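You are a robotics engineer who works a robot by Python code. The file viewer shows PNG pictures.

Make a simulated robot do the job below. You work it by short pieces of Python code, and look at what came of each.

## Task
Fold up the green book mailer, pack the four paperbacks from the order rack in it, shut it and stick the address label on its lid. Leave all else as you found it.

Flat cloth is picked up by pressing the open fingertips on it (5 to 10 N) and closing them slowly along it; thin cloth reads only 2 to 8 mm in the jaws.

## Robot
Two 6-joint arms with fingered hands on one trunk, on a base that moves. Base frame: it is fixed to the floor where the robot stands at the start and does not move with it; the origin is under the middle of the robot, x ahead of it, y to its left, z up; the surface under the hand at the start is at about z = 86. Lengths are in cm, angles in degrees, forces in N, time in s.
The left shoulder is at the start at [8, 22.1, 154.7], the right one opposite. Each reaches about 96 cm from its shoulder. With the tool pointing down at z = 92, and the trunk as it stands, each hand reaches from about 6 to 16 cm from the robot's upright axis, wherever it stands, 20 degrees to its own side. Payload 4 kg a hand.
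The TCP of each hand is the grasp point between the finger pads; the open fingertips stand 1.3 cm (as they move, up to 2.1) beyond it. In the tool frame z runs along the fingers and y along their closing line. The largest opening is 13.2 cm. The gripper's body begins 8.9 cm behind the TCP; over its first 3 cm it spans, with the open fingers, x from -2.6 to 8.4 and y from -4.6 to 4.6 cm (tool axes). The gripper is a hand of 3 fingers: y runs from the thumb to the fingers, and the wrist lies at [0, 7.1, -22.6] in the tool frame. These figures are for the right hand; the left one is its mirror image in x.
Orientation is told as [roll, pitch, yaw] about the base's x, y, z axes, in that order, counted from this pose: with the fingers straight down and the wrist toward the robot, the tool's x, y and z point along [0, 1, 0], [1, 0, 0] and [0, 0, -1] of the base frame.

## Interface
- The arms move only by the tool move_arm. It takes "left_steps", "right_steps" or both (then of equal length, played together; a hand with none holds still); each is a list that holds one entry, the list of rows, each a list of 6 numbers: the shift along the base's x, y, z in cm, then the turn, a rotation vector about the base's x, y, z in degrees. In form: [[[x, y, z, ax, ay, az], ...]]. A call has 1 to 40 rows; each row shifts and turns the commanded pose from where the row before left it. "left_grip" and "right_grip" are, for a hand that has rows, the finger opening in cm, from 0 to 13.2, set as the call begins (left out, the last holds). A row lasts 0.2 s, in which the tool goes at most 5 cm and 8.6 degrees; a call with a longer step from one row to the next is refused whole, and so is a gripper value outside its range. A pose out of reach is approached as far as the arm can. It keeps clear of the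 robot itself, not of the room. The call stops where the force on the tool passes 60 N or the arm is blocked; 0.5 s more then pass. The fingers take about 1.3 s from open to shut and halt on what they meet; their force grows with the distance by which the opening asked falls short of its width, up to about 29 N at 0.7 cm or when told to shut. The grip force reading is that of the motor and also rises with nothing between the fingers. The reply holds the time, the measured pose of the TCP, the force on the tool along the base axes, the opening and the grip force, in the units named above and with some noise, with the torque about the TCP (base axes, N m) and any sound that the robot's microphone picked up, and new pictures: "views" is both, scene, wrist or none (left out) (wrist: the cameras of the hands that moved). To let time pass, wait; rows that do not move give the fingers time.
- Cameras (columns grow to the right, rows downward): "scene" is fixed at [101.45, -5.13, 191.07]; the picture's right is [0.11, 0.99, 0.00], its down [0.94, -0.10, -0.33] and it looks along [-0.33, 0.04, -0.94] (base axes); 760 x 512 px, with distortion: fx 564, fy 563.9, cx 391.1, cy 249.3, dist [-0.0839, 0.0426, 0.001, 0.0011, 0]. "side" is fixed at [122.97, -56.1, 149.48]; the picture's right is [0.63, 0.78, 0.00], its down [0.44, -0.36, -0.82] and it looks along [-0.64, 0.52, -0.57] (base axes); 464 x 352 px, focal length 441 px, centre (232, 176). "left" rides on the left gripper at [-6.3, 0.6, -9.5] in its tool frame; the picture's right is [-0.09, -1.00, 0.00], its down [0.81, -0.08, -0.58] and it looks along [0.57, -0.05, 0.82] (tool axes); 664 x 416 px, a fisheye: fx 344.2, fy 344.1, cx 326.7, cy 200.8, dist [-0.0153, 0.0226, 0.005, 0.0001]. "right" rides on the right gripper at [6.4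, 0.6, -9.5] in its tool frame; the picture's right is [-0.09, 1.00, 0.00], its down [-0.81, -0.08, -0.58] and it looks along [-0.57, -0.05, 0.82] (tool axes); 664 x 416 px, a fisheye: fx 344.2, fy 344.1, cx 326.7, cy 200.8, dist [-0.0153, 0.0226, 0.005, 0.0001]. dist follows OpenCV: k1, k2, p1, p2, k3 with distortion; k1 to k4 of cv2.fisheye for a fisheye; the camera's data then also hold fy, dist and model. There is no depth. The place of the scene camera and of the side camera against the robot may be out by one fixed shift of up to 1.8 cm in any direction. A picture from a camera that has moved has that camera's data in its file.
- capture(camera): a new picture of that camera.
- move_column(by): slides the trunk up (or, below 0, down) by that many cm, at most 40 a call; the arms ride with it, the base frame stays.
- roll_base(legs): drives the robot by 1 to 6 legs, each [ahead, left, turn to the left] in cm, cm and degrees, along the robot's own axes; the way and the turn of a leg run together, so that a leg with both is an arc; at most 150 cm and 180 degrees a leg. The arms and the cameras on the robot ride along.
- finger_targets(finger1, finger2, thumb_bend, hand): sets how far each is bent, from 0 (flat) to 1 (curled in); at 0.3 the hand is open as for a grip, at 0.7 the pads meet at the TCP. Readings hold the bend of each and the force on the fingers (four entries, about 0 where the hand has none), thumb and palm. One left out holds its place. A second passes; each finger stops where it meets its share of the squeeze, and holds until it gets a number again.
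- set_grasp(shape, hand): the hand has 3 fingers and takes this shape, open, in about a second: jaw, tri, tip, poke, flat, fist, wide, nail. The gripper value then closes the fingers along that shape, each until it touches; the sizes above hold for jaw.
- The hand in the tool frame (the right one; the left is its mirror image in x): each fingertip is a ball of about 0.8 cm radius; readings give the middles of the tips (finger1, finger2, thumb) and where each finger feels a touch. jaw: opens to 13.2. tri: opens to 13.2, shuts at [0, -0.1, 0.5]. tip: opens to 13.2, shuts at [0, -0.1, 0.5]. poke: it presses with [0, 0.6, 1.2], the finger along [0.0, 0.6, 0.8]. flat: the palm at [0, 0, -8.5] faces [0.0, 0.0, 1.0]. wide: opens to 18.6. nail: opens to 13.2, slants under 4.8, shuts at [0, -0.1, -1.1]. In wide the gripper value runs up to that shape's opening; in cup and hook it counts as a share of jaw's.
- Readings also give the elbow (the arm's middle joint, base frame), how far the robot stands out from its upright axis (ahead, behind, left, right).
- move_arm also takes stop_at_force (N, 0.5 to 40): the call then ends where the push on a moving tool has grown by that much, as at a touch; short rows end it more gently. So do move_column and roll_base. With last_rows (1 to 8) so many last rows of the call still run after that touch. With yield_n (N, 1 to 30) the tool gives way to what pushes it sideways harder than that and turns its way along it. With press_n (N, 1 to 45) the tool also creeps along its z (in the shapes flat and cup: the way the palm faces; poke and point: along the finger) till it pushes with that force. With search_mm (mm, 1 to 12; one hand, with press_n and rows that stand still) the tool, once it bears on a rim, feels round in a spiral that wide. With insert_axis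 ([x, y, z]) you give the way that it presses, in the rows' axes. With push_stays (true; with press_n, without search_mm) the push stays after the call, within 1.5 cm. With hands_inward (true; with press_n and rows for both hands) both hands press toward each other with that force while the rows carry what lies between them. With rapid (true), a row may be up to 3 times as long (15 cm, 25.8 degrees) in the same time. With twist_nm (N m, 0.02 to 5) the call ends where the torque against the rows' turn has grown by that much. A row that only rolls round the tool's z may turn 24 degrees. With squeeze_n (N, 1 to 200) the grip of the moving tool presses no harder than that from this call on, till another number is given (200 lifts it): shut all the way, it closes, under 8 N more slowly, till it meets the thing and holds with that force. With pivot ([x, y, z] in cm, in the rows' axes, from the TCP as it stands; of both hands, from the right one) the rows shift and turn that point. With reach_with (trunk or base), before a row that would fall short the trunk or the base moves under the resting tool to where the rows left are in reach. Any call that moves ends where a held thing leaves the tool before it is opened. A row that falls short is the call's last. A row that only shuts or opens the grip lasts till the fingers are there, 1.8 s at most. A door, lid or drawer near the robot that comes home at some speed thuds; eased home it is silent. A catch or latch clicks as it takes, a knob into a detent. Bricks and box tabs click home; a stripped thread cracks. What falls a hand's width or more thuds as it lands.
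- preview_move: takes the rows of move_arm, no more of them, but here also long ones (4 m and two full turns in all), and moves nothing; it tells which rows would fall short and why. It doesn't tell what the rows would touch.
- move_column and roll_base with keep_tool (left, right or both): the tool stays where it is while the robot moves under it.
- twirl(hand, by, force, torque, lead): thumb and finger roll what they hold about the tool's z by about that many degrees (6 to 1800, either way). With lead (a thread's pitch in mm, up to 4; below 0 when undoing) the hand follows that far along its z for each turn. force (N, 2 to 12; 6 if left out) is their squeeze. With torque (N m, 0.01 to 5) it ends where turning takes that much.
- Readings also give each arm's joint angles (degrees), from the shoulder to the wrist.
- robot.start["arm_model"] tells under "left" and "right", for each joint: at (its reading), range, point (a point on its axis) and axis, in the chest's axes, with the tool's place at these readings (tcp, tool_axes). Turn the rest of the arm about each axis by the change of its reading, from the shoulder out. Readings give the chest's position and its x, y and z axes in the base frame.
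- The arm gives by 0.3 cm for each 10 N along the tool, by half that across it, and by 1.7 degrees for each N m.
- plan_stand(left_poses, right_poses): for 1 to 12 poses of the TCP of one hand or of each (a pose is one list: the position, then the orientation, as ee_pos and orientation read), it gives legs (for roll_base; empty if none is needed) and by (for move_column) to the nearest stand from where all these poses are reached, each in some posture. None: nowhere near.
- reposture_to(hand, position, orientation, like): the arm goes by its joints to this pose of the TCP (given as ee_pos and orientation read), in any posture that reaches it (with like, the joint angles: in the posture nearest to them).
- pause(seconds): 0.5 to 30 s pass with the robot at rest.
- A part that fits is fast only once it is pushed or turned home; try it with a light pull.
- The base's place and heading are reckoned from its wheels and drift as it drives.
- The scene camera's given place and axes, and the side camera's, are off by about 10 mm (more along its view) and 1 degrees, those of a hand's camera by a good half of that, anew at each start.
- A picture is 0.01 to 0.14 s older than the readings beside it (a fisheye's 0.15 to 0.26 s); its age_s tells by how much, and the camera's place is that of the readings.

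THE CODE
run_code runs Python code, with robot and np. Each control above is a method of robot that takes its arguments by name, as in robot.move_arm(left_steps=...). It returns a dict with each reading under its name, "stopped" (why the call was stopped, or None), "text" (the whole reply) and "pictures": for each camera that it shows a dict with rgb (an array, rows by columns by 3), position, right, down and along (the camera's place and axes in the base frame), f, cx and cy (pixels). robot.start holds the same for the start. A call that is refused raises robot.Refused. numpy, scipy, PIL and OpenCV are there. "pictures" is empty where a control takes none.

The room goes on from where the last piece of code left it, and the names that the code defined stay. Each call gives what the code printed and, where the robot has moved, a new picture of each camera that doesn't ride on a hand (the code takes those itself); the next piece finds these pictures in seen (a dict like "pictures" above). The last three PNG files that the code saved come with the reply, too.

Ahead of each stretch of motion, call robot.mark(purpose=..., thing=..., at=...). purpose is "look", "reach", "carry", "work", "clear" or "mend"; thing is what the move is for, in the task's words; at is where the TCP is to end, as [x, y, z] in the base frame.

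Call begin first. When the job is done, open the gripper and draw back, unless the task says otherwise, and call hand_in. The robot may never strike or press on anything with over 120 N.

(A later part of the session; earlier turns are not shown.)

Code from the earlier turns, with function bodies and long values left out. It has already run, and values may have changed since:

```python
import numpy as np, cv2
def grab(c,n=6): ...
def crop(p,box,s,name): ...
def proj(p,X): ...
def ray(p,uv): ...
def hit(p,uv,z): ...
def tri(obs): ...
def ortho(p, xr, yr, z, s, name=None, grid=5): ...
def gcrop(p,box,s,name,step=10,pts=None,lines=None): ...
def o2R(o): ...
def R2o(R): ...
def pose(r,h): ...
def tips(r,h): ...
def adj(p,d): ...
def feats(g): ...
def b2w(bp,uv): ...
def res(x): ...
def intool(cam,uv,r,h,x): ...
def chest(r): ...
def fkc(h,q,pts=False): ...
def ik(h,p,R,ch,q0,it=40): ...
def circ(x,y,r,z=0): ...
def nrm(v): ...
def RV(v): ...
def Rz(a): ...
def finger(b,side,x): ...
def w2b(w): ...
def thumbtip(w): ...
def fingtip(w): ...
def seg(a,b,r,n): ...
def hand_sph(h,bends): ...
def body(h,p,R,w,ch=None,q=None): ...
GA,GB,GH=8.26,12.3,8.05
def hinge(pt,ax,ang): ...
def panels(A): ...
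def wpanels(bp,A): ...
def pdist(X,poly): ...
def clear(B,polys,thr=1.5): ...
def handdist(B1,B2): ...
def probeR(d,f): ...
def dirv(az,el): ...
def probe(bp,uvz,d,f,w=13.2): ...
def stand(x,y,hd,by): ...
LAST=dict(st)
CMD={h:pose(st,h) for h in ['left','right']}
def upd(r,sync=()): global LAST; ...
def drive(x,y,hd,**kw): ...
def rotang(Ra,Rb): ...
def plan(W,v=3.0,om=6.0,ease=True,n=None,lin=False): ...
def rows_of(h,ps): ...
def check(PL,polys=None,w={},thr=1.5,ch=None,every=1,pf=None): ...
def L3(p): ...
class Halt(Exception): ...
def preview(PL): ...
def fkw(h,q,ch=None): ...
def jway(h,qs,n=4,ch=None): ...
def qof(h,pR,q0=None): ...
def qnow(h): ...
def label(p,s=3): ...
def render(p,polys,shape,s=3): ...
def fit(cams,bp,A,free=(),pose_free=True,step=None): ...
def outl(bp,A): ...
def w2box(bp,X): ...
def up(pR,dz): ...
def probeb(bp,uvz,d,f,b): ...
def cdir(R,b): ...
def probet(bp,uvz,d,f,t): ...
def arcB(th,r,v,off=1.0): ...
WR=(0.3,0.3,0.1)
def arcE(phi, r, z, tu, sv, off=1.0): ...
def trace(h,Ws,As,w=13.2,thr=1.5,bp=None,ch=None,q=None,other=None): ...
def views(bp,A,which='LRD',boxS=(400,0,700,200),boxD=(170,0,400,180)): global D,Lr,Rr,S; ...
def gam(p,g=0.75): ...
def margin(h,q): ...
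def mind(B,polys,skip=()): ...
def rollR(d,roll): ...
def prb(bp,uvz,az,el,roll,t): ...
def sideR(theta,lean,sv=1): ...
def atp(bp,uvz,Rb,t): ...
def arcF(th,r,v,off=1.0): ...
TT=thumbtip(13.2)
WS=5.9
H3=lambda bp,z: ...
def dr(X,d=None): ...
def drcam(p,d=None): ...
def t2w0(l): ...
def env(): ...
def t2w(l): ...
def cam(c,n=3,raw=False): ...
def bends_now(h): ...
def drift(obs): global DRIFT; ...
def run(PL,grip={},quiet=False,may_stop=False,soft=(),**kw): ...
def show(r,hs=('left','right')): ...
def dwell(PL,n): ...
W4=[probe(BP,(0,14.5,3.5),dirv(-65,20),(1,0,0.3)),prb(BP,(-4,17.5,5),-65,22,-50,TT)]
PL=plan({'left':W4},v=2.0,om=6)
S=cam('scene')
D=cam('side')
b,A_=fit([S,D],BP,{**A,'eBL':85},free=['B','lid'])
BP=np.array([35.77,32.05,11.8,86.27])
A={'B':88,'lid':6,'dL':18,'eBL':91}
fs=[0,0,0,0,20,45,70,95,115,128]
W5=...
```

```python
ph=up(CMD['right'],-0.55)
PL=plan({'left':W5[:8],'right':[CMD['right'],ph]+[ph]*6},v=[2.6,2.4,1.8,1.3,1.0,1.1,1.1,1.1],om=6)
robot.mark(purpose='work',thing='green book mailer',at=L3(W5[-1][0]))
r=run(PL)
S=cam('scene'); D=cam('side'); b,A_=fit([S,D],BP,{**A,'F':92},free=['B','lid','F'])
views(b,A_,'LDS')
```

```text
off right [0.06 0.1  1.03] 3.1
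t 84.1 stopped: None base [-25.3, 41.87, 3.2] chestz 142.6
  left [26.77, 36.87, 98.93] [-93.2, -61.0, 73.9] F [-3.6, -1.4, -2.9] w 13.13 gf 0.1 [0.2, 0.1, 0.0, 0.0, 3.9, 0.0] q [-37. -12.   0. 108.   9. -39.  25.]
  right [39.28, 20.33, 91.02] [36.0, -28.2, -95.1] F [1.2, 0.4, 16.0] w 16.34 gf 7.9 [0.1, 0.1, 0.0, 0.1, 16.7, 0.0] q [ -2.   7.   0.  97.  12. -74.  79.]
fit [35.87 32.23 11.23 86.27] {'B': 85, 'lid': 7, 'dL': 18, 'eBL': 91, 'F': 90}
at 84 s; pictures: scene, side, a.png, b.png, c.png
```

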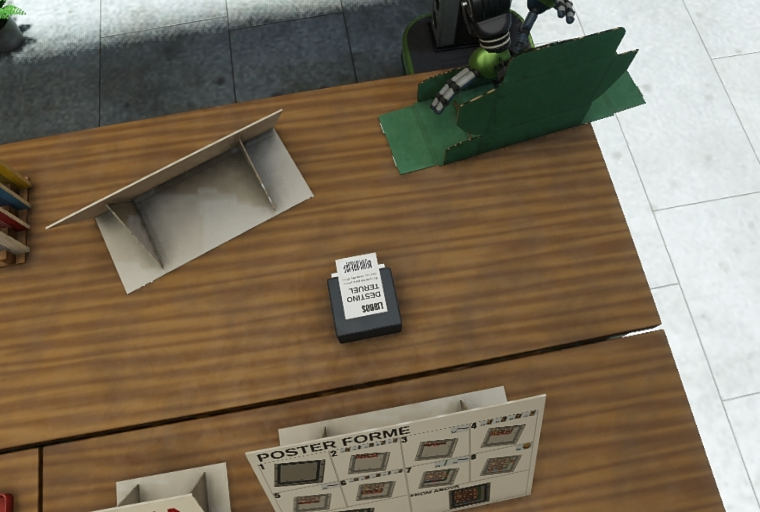

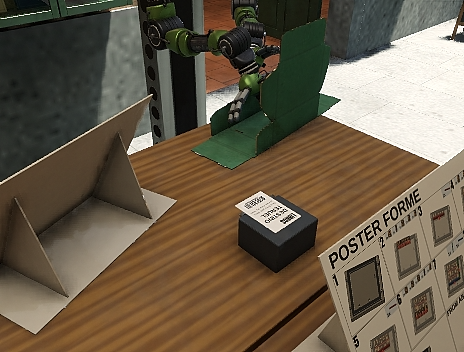

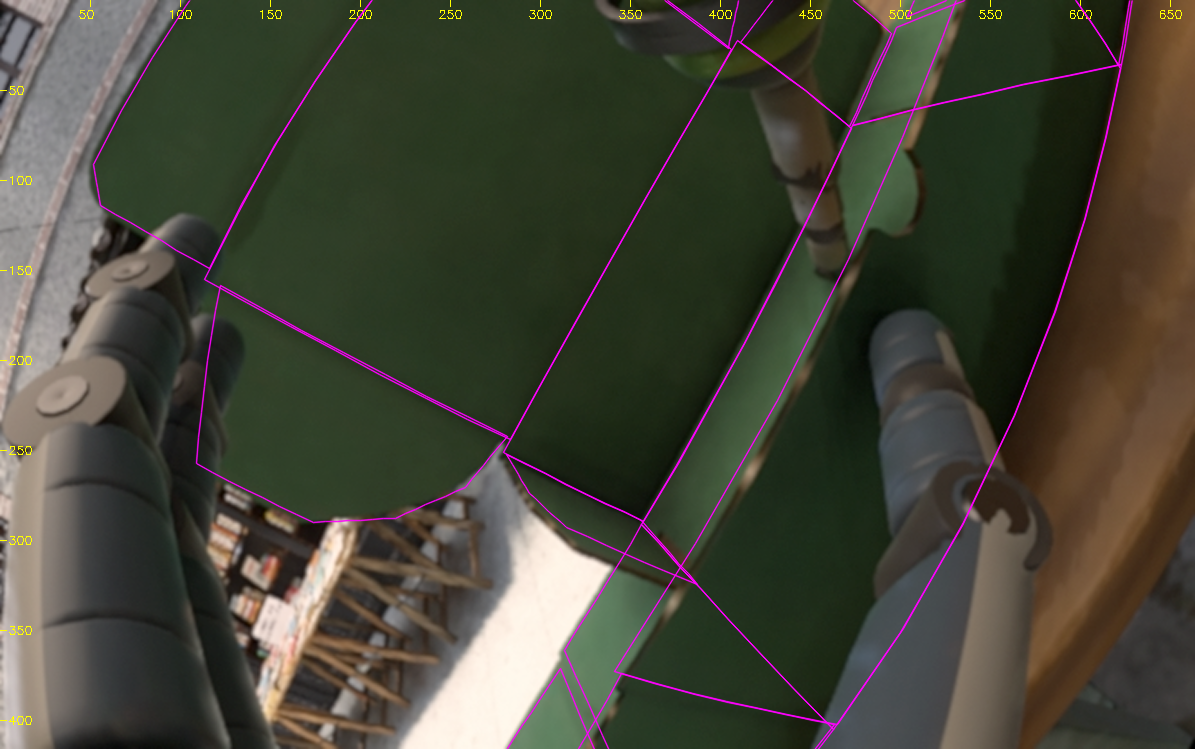

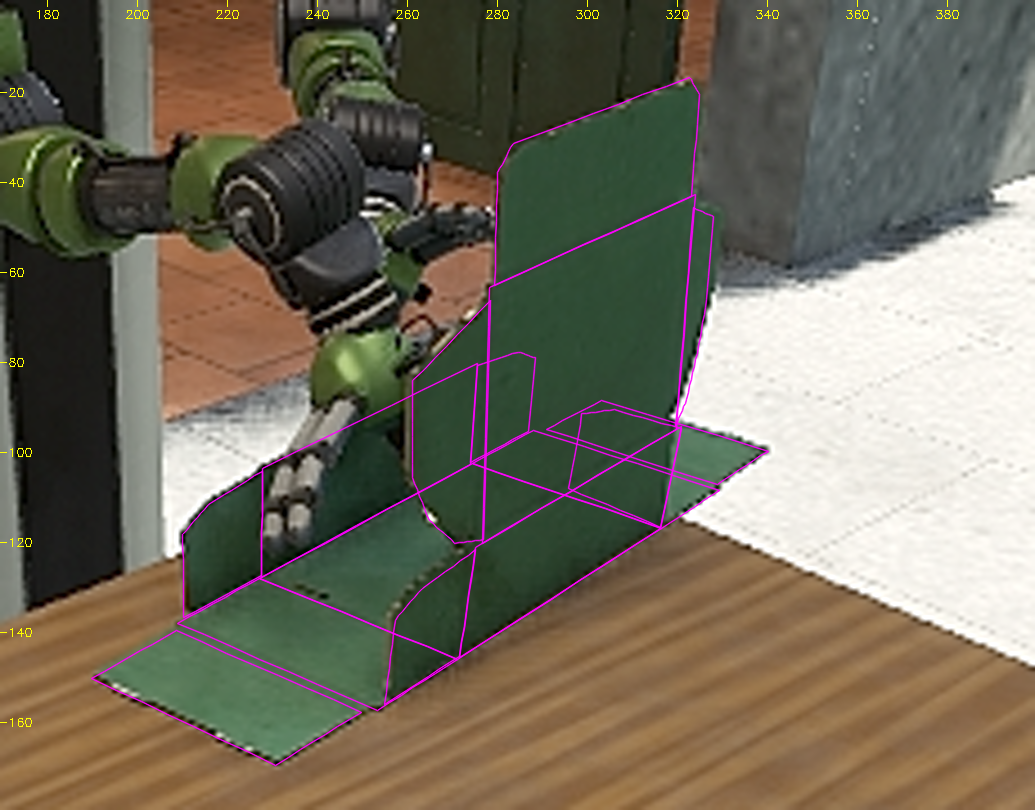

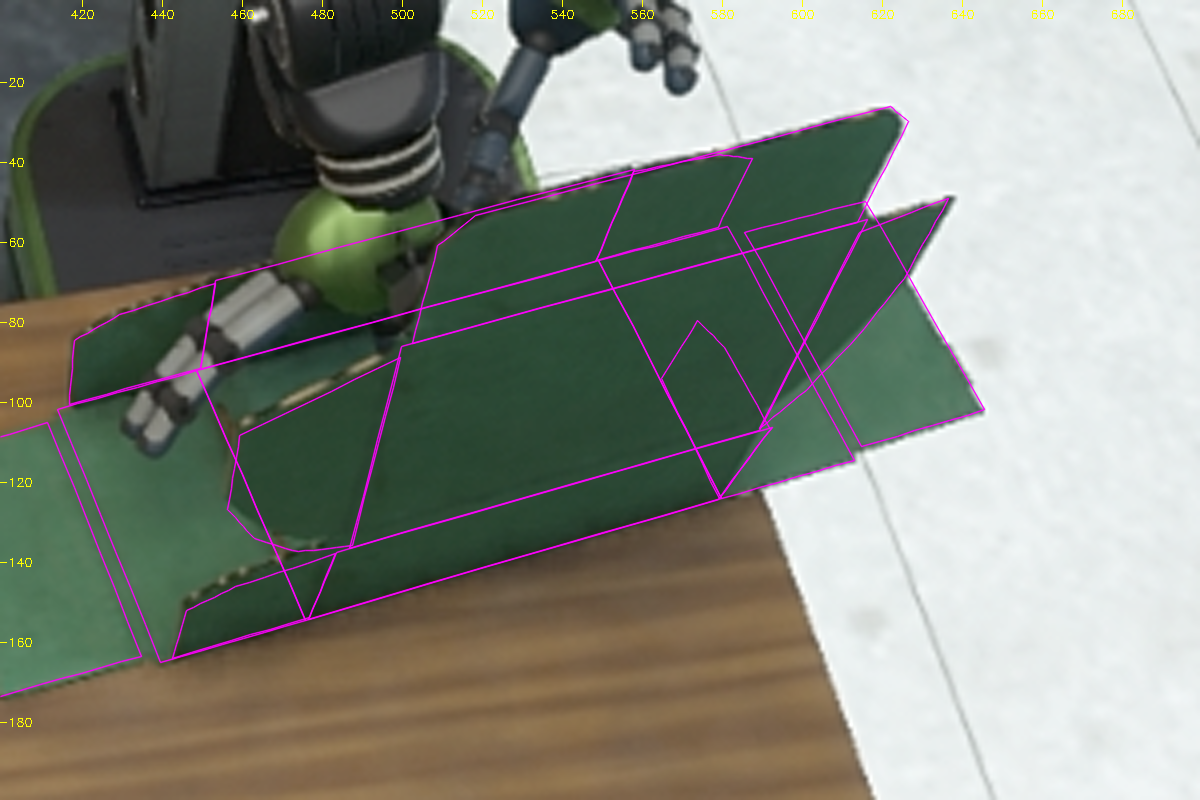

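```python
BP=b.copy(); A=dict(A_); A['B']=87
PL=dwell(plan({'left':[prb(BP,arcF(t,6.0,3,1.2),-55,32,-35,TT) for t in (115,134)]},v=1.0),3)
r=run(PL)
S=cam('scene'); D=cam('side'); b1,A1=fit([S,D],BP,{**A,'F':128},free=['F'])
gcrop(gam(D),(170,60,350,180),5,'c.png',20,lines=outl(b1,A1))
W6=[prb(BP,arcF(100,5.8,4,1.4),-55,32,-30,TT),prb(BP,(-12,9,4.5),-55,30,-20,TT),prb(BP,(-12,17.3,3.5),-55,27,-10,TT)]
trace('left',W6,[{'F':95},{'F':90},{'F':90}])
PL=plan({'left':W6},v=[1.3,2,2.2]); robot.mark(purpose='reach',thing='green book mailer',at=L3(W6[-1][0]))
r=run(PL)
S=cam('scene'); D=cam('side'); b,A_=fit([S,D],b1,{**A,'F':90},free=['F'])
views(b,A_,'LD')
```

```text
off left [-0.24  0.09  0.13] 0.4
t 86.8 stopped: None base [-25.3, 41.87, 3.2] chestz 142.54
  left [30.92, 37.93, 98.06] [-93.6, -60.6, 70.6] F [-5.8, -0.3, 2.2] w 13.08 gf 0.0 [0.1, 0.1, 0.0, 0.0, 4.7, 0.0] q [-29.  -8.   0. 102.  24. -41.   7.]
fit [36.13 32.31 11.1  86.27] {'B': 87, 'lid': 7, 'dL': 18, 'eBL': 91, 'F': 131}
0 [-31. -12.   0. 106.  21. -40.   5.] 0.0 ['F:thd:0.1'] thd-palm:7.3
1 [-25. -21.   0. 109.  34. -35. -20.] 0.0 [] f1d-wrist:12.6
2 [ -4. -25.   0. 108.  58. -46. -62.] 0.0 [] f1d-wrist:20.3
t 90.9 stopped: None base [-25.29, 41.86, 3.1] chestz 142.52
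  left [19.97, 48.95, 97.05] [-144.5, -75.0, 106.5] F [-0.2, -0.2, -0.2] w 13.19 gf 0.2 [0.0, 0.1, 0.0, 0.1, 0.1, 0.0] q [ -4. -26.   0. 109.  58. -45. -62.]
fit [36.13 32.31 11.1  86.27] {'B': 87, 'lid': 7, 'dL': 18, 'eBL': 91, 'F': 90}
at 91 s; pictures: scene, side, c.png, a.png, b.png
```

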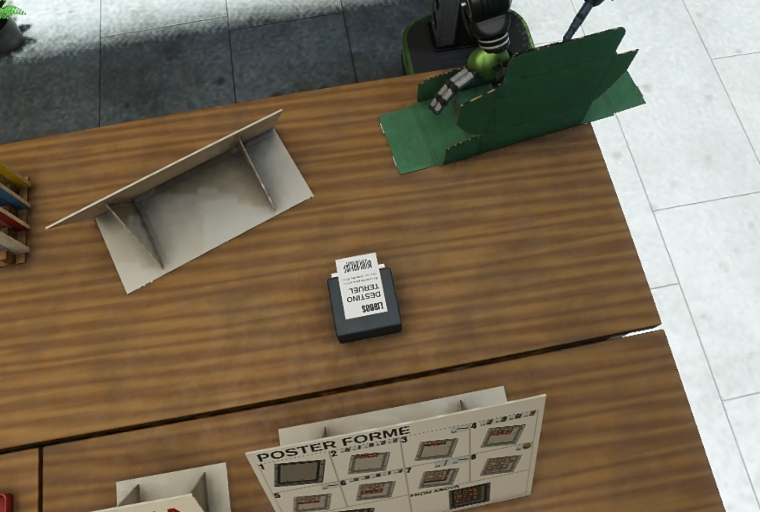

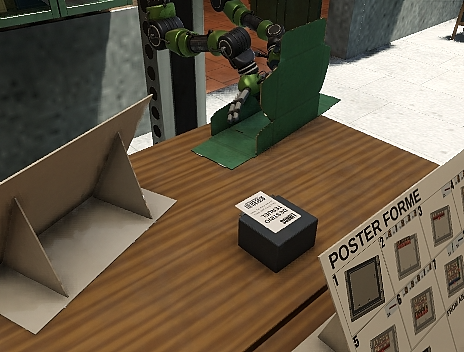

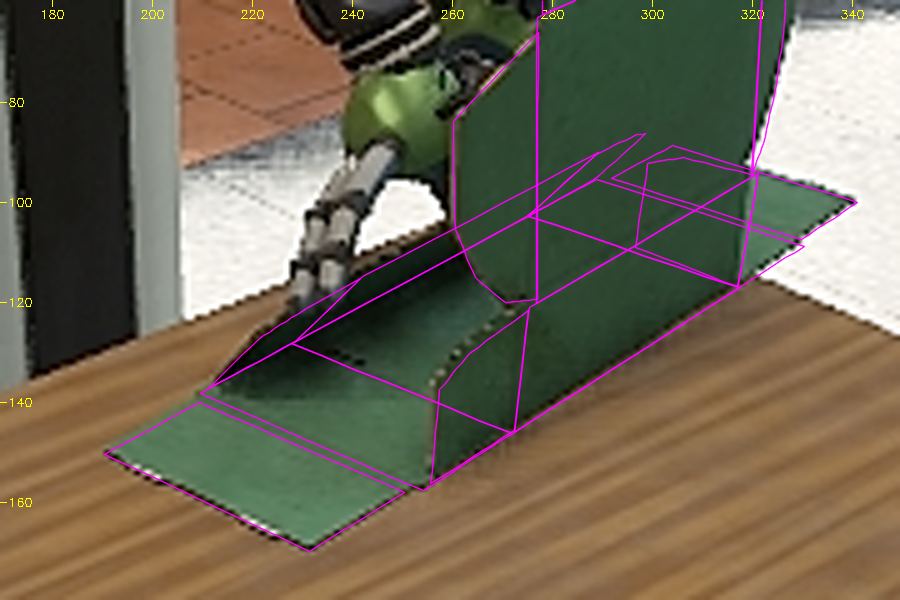

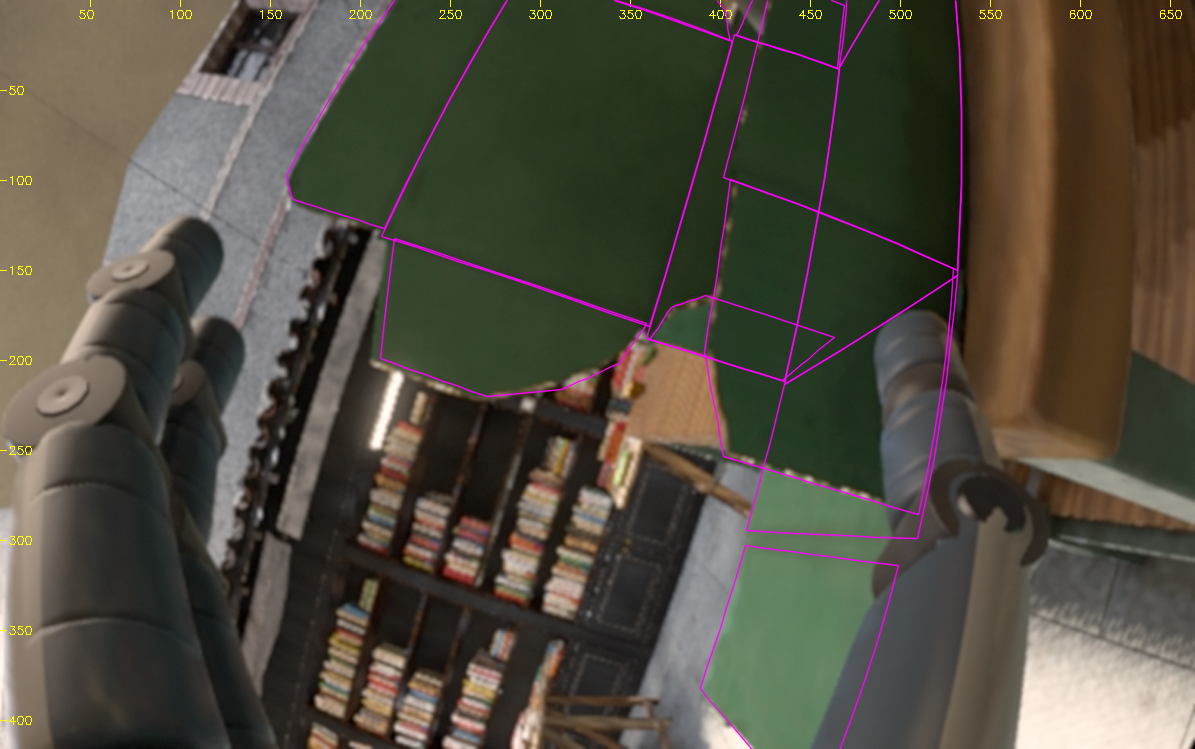

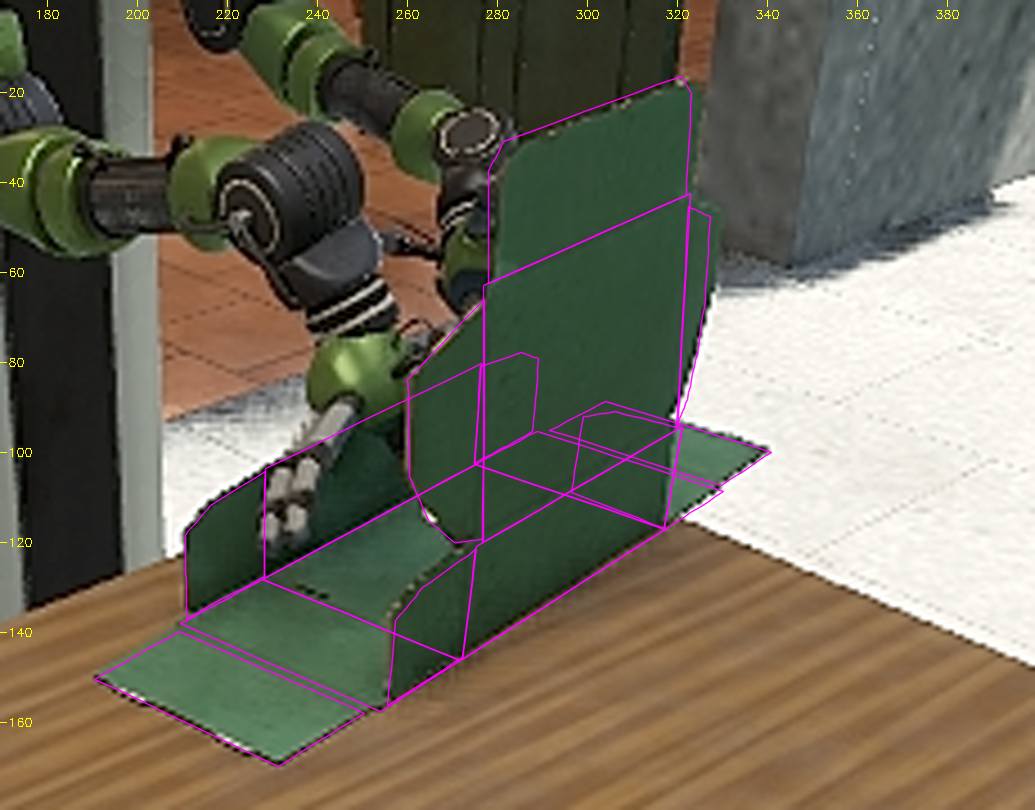

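```python
BP=np.array([36.05,32.3,11.2,86.27]); A={'B':86,'lid':7,'dL':18,'eBL':91,'F':90}
phs=[0,30,60,90,118]
W7=[prb(BP,arcE(p_,5.6,3.2,-1,1),a,25,ro,TT) for p_,a,ro in zip(phs,[-55,-60,-70,-82,-90],[-8,-5,0,0,0])]
trace('left',W7,[{'eFL':p_} for p_ in phs])
PL=dwell(plan({'left':W7},v=[1.5,1.3,1.3,1.3,1.1],om=5),2)
robot.mark(purpose='work',thing='green book mailer',at=L3(W7[-1][0]))
r=run(PL)
Lr=cam('left'); gcrop(gam(Lr),(0,0,664,416),1.8,'c.png',50,lines=outl(BP,{**A,'eFL':118}))
W8=[prb(BP,(-3,18,4),-87,25,0,TT)]
PL=plan({'left':W8},v=2.0); robot.mark(purpose='reach',thing='green book mailer',at=L3(atp(BP,(-1,25,-1.8),sideR(0,15),fingtip(WS))[0]))
r=run(PL); A['eFL']=85
views(BP,A,'LS')
```

```text
0 [ -0. -21.   0. 103.  63. -48. -69.] 0.0 ['eFL:thd:0.0'] thd-palm:20.4
1 [  3. -14.   0.  97.  64. -56. -75.] 0.01 ['eFL:thd:0.1'] thd-palm:19.7
2 [  5.  -4.   0.  88.  65. -67. -85.] 0.02 ['eFL:thd:0.1'] thd-thp:18.0
3 [  4.   7.   0.  76.  66. -76. -91.] 0.01 ['eFL:thd:0.2'] thd-thp:15.1
4 [  1.  13.   0.  68.  66. -80. -95.] 0.0 ['eFL:thd:0.3'] thd-thp:12.5
t 95.7 stopped: None base [-25.3, 41.88, 3.2] chestz 142.47
  left [31.0, 44.46, 96.63] [179.9, -75.3, 101.6] F [0.0, 0.8, 0.7] w 13.17 gf 0.0 [0.0, 0.0, 0.1, 0.0, 0.7, 0.0] q [  1.  12.   0.  69.  66. -80. -95.]
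t 97.6 stopped: None base [-25.29, 41.86, 3.1] chestz 142.55
  left [29.04, 51.64, 97.53] [179.9, -75.6, 104.1] F [0.6, 0.7, 0.2] w 13.11 gf 0.1 [0.0, 0.0, 0.0, 0.0, 0.1, 0.0] q [ 10.   8.   0.  76.  65. -87. -95.]
at 98 s; pictures: scene, side, c.png, a.png, b.png
```

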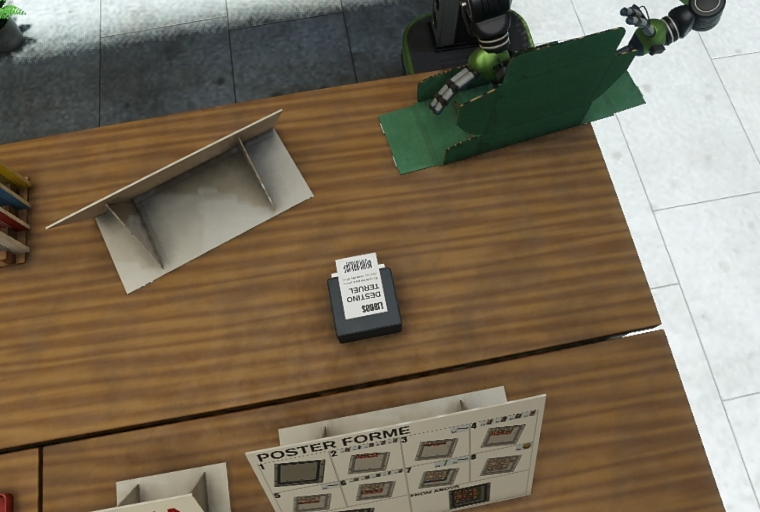

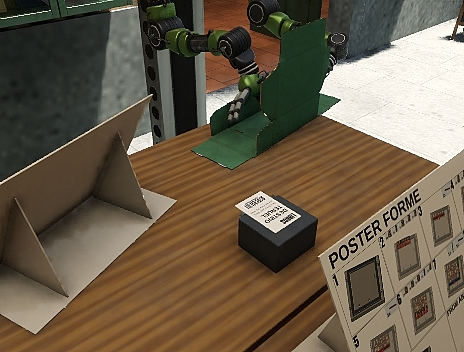

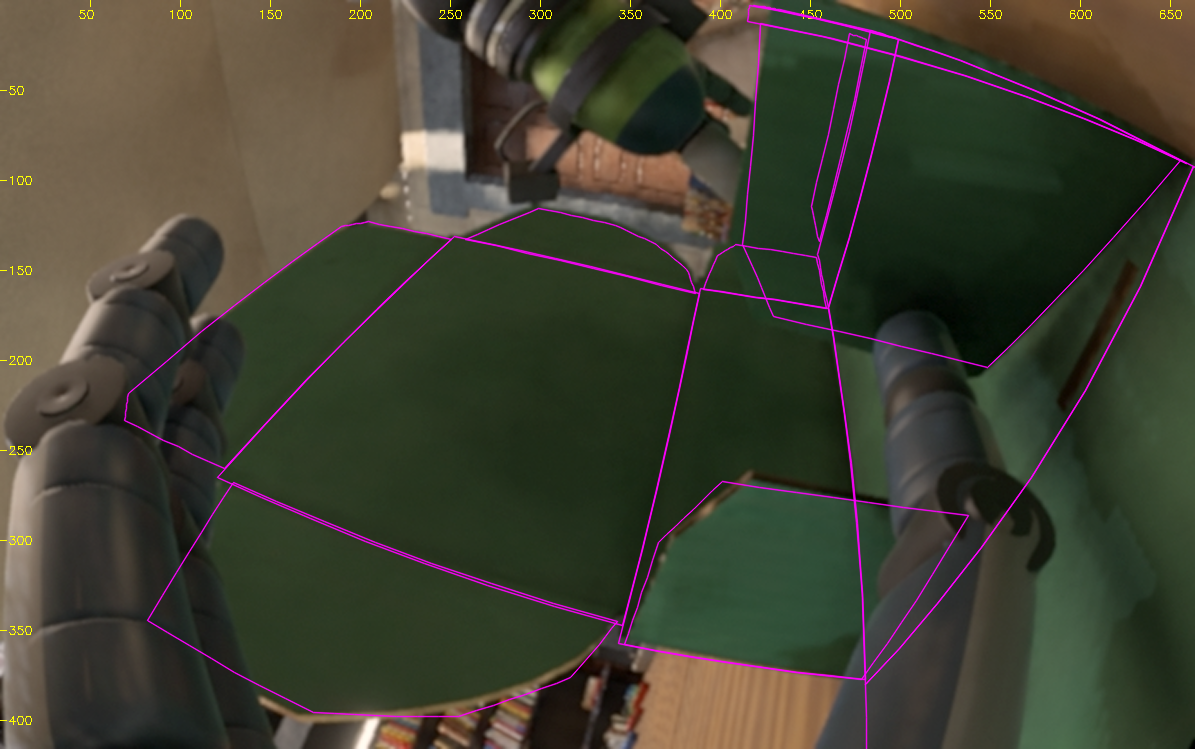

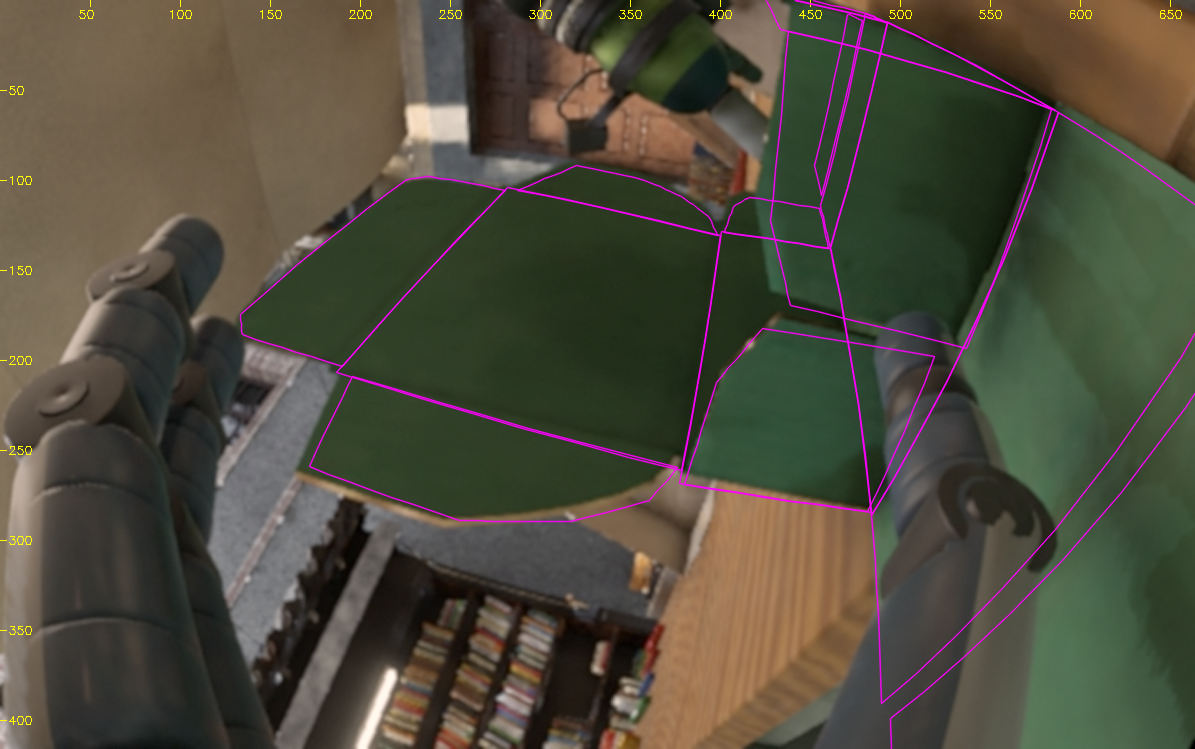

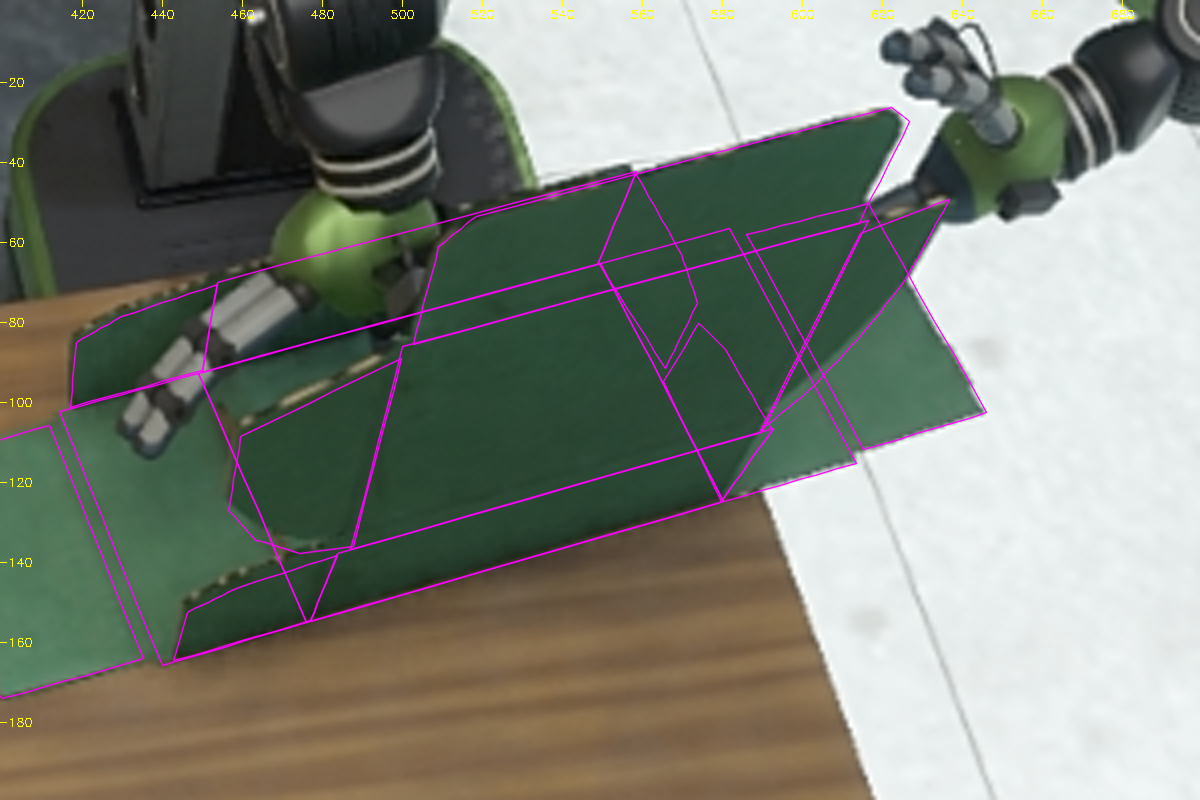

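```python
BS=(0.38,0.38,0.68); FT=finger(0.38,1,0)[-1]; TB=finger(0.68,-1,0)[-1]; print(FT,TB)
def arcS(al,s,u,sv=1,off=1.1):
    t=np.radians(al); return (u,sv*(GB+s*np.cos(t)+off*np.sin(t)),s*np.sin(t)-off*np.cos(t))
US=-1.0
Wa=[atp(BP,(US-2,27,13),sideR(-5,12),FT),atp(BP,(US-2,33,4),sideR(0,15),FT),atp(BP,(US-1.5,31.5,-2.2),sideR(0,15),FT),atp(BP,(US,24.8,-2.2),sideR(0,15),FT)]
Wb=[atp(BP,arcS(a,12.3,US),sideR(0,l),FT) for a,l in [(20,15),(45,13),(70,10)]]+[atp(BP,(US,13.4,5.0),sideR(3,8),TB)]
Wc=[atp(BP,(US,13.3,z),sideR(t,l),TB) for t,z,l in [(20,5.3,8),(40,5.3,8),(60,4.6,10),(76,3.3,12)]]
trace('left',Wa+Wb+Wc,[{}]*4+[{'SL':20},{'SL':42,'IL':10},{'SL':66,'IL':14},{'SL':90,'IL':10}]+[{'SL':90,'IL':i} for i in (32,64,100,128)],w=BS)
for W_ in Wb[-1:]+Wc: print(w2box(BP,W_[0]+W_[1]@FT))
trace('left',Wc[-1:],[{'SL':90,'IL':180}],w=(0.65,0.65,0.68),q=qof('left',Wc[-2]))
```

```text
[0.   6.07 0.93] [ 0.   -1.18  0.61]
0 [ 19.   5.   0.  79.  55. -87. -93.] 0.01 [] f1d-neck:27.1
1 [  27.    9.    0.   61.   51.  -81. -108.] 0.0 [] upper-upper:33.2
2 [  25.   18.    0.   36.   55.  -69. -120.] 0.0 [] upper-upper:33.2
3 [  16.   18.    0.   35.   59.  -63. -115.] 0.0 ['IL:f1m:1.2'] f1d-thm:26.4
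4 [  15.   10.    0.   59.   54.  -70. -102.] 0.0 ['IL:f1d:0.2'] f1d-thm:25.8
5 [ 11.   8.   0.  70.  51. -75. -93.] 0.01 ['IL:f1d:0.1'] f1d-palm:22.7
6 [  6.   8.   0.  76.  50. -77. -87.] 0.0 ['IL:f1d:0.1'] f1d-neck:18.1
7 [ -0.   9.   0.  78.  46. -76. -81.] 0.0 ['eFL:thd:-0.1', 'SL:thd:0.3', 'IL:f1d:0.1'] f1d-neck:13.3
8 [ -5.  10.   0.  88.  27. -84. -69.] 0.0 ['eFL:thd:-0.2', 'eBL:thd:1.5', 'SL:thd:0.2', 'IL:f1d:-0.7'] f1d-neck:11.2
9 [-13.  14.   0.  92.   7. -96. -62.] 0.0 ['eFL:thd:-0.2', 'eBL:thd:1.5', 'SL:thd:0.2', 'IL:f1d:-0.7'] f1d-palm:9.3
10 [ -22.   18.    0.   89.  -13. -105.  -58.] 0.0 ['eFL:thd:-0.2', 'eBL:thd:1.4', 'SL:thd:0.2', 'IL:f1d:-0.7'] f1d-palm:8.2
11 [ -29.   23.    0.   80.  -28. -109.  -56.] 0.0 ['eFL:thd:-0.2', 'eBL:thd:1.4', 'SL:thd:0.2', 'IL:f1d:-0.6'] wrist-wrist:5.3
[[-0.96 12.7  12.23]]
[[-0.96 10.52 12.01]]
[[-0.96  8.39 10.66]]
[[-0.94  6.86  7.96]]
[[-0.93  6.18  4.75]]
0 [ -29.   23.    0.   80.  -28. -109.  -56.] 0.0 ['eFL:thd:-0.2', 'eBL:f2d:0.6', 'SL:thd:0.2', 'IL:f2d:0.1'] wrist-wrist:5.3
at 98 s; pictures: none, as the robot has not moved
```

```python
r=upd(robot.finger_targets(finger1=0.38,finger2=0.38,thumb_bend=0.68,hand='left')); print(r['left_fingertips'],r['left_bend'])
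ft=np.array(r['left_fingertips']); FT=np.r_[0,ft[:2,1:].mean(0)]; TB=np.r_[0,ft[2,1:]]; BS=bends_now('left'); print(FT,TB,BS)
assert 6.5<FT[1]-TB[1]<8.2
Wa=[atp(BP,(US-2,27,13),sideR(-5,12),FT),atp(BP,(US-2,33,4),sideR(0,15),FT),atp(BP,(US-1.5,31.5,-2.2),sideR(0,15),FT),atp(BP,(US,24.8,-2.2),sideR(0,15),FT)]
Wb=[atp(BP,arcS(a,12.3,US),sideR(0,l),FT) for a,l in [(20,15),(45,13),(70,10)]]+[atp(BP,(US,13.5,5.0),sideR(3,8),TB)]
PL=plan({'left':Wa},v=[3,2.8,2.2,1.8]); check(PL,wpanels(BP,A),w={'left':BS,'right':WR},thr=0.8)
robot.mark(purpose='reach',thing='green book mailer',at=L3(Wa[-1][0]))
r=run(PL)
PL=plan({'left':Wb},v=[1.2,1.4,1.3,1.0])
robot.mark(purpose='work',thing='green book mailer',at=L3(Wb[-1][0]))
r=run(PL)
A.update(SL=90,IL=12); views(BP,A,'LSD')
```

```text
[[-1.2, 6.03, 0.45], [1.13, 6.06, 0.49], [0.04, -1.31, 0.34]] [0.38, 0.38, 0.68]
[0.   6.04 0.47] [ 0.   -1.31  0.34] (0.38, 0.37, 0.68)
rows 16 min joint margin 28 end q {'left': array([  15.,   18.,    0.,   35.,   59.,  -62., -115.])}
  off left [ 0.14 -0.31  0.05] 0.3
t 104.0 stopped: None base [-25.29, 41.86, 3.1] chestz 142.55
  left [30.18, 56.55, 78.07] [56.7, -89.7, -120.6] F [-0.6, 0.7, -0.2] w 5.94 gf 0.0 [0.0, 0.0, 0.0, 0.1, 0.1, 0.0] q [  15.   17.    0.   38.   58.  -63. -114.]
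  off left [-0.02  0.21  0.18] 0.2
t 108.5 stopped: None base [-25.3, 41.87, 3.2] chestz 142.51
  left [32.33, 45.81, 92.78] [10.7, -87.1, -81.4] F [-0.9, 8.6, -0.4] w 6.54 gf 3.8 [0.0, 1.9, 0.0, 0.0, 5.9, 0.1] q [ -0.   9.   0.  79.  46. -76. -81.]
at 108 s; pictures: scene, side, a.png, b.png, c.png
```

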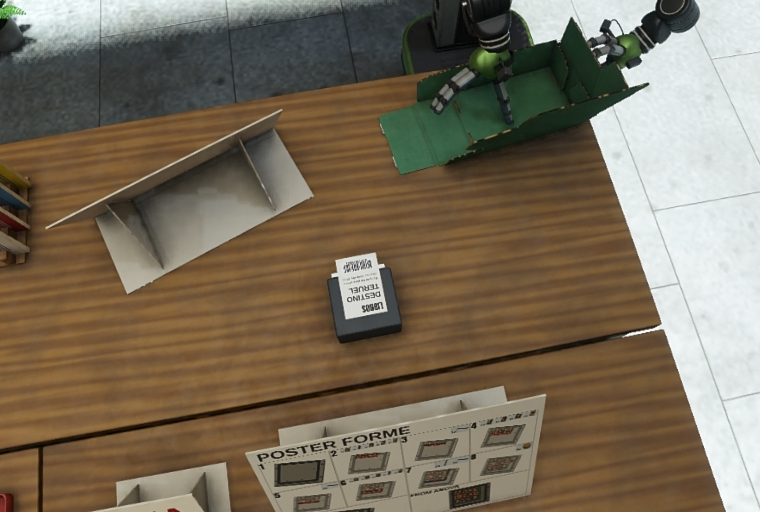

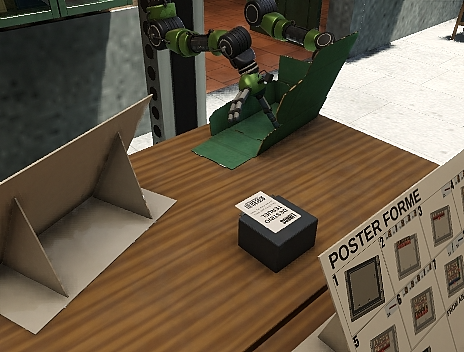

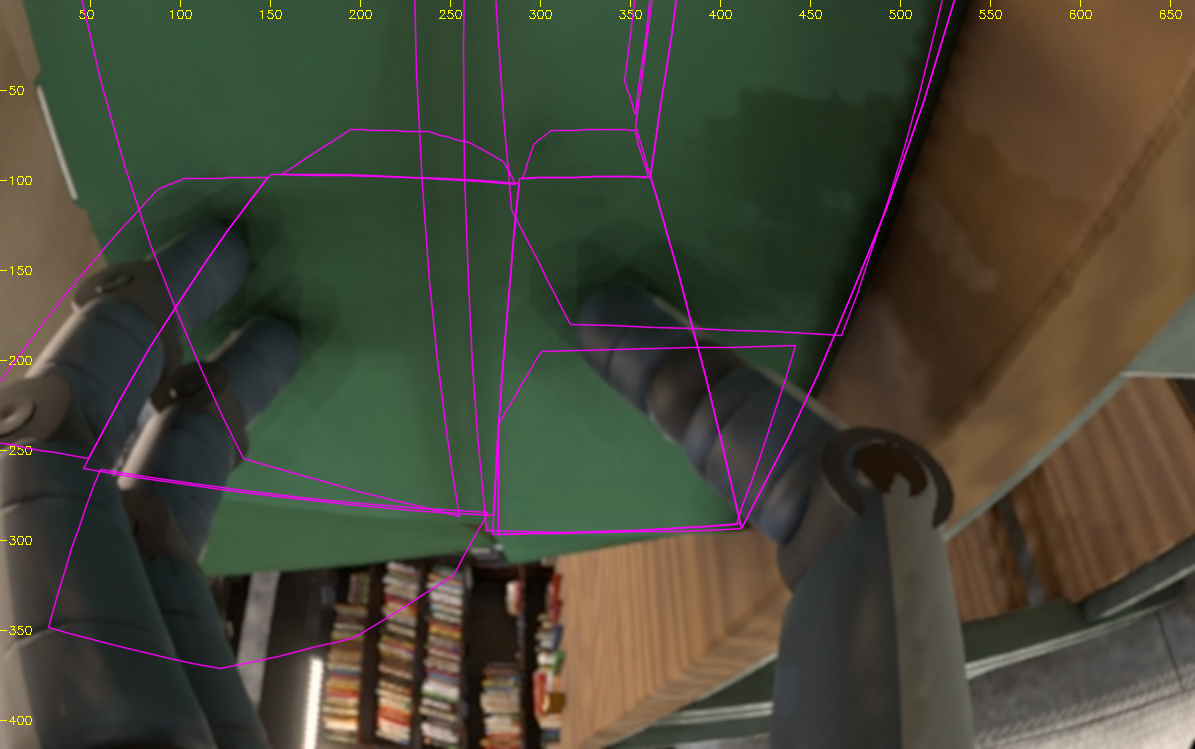

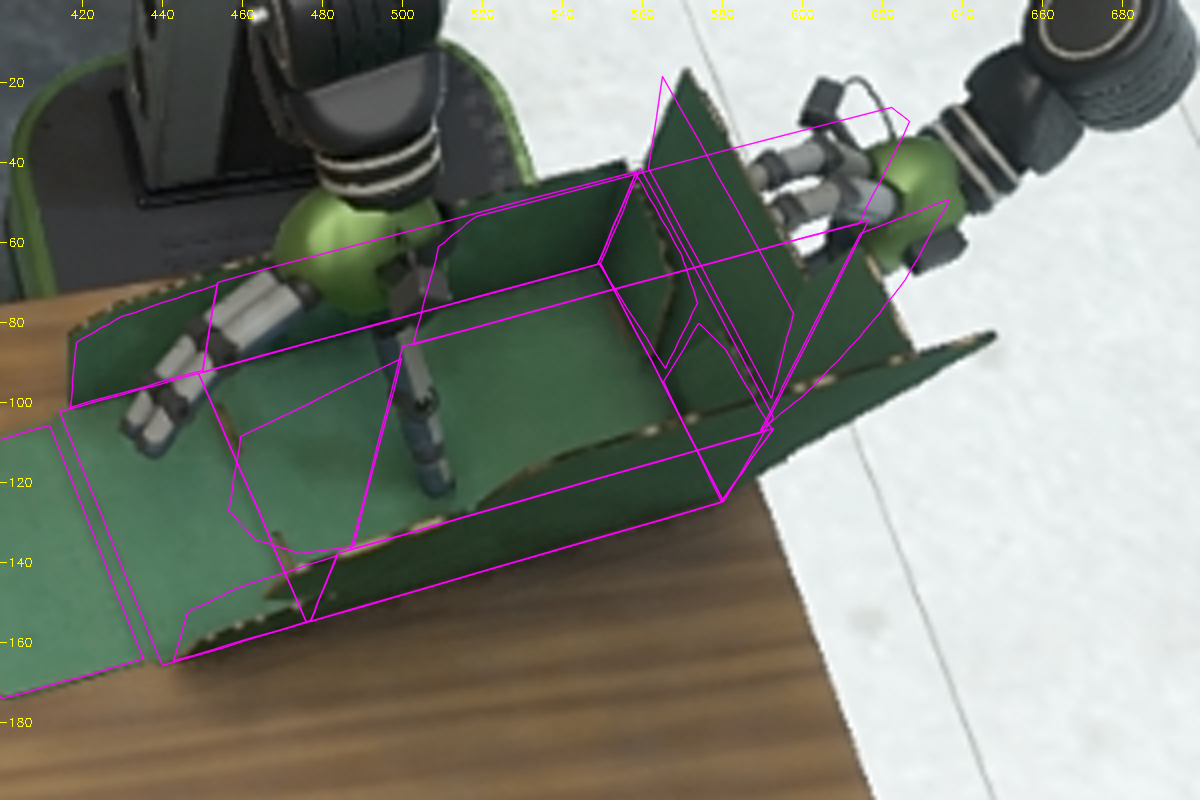

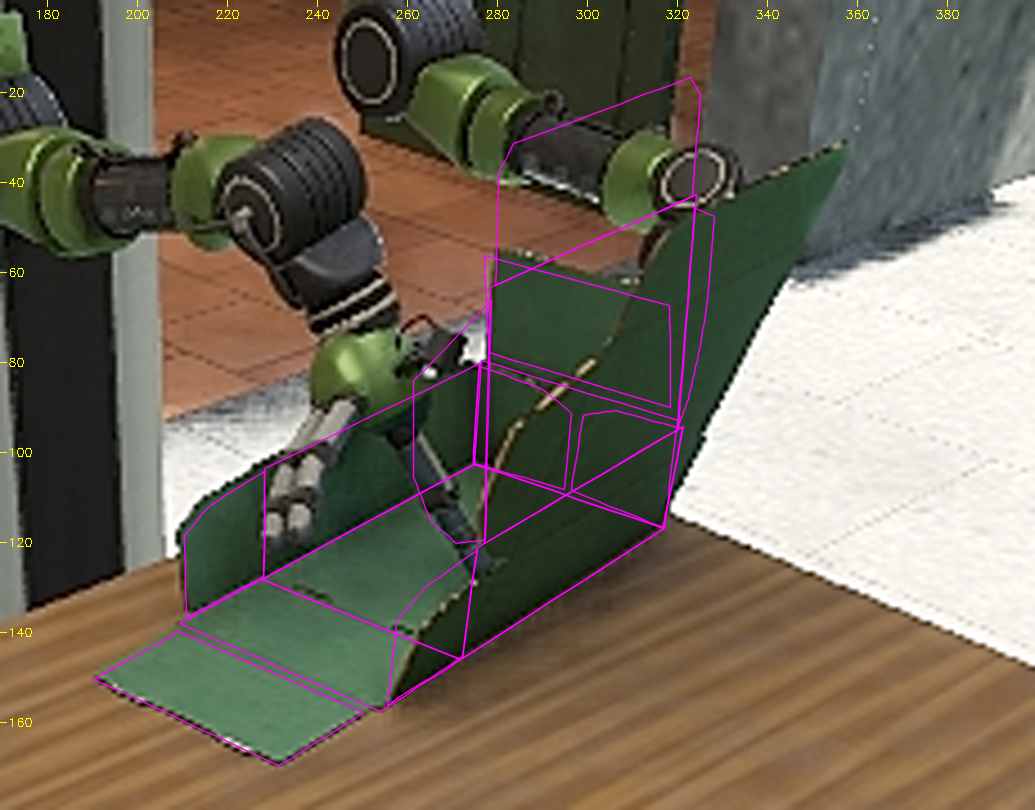

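```python
S=cam('scene',6); D=cam('side',6)
b,A_=fit([S,D],BP,{**A,'B':72,'dL':60,'IL':5},free=['B','lid','dL','SL','IL','F'],pose_free=False)
gcrop(gam(S,0.6),(520,0,680,140),8,'a.png',20); gcrop(gam(S,0.6),(520,0,680,140),8,'b.png',20,lines=outl(b,A_)); gcrop(gam(D,0.6),(260,20,370,130),10,'c.png',20)
```

```text
fit [36.05 32.3  11.2  86.27] {'B': 75, 'lid': -5, 'dL': 83, 'eBL': 91, 'F': 83, 'eFL': 85, 'SL': 96, 'IL': -11}
at 108 s; pictures: a.png, b.png, c.png
```

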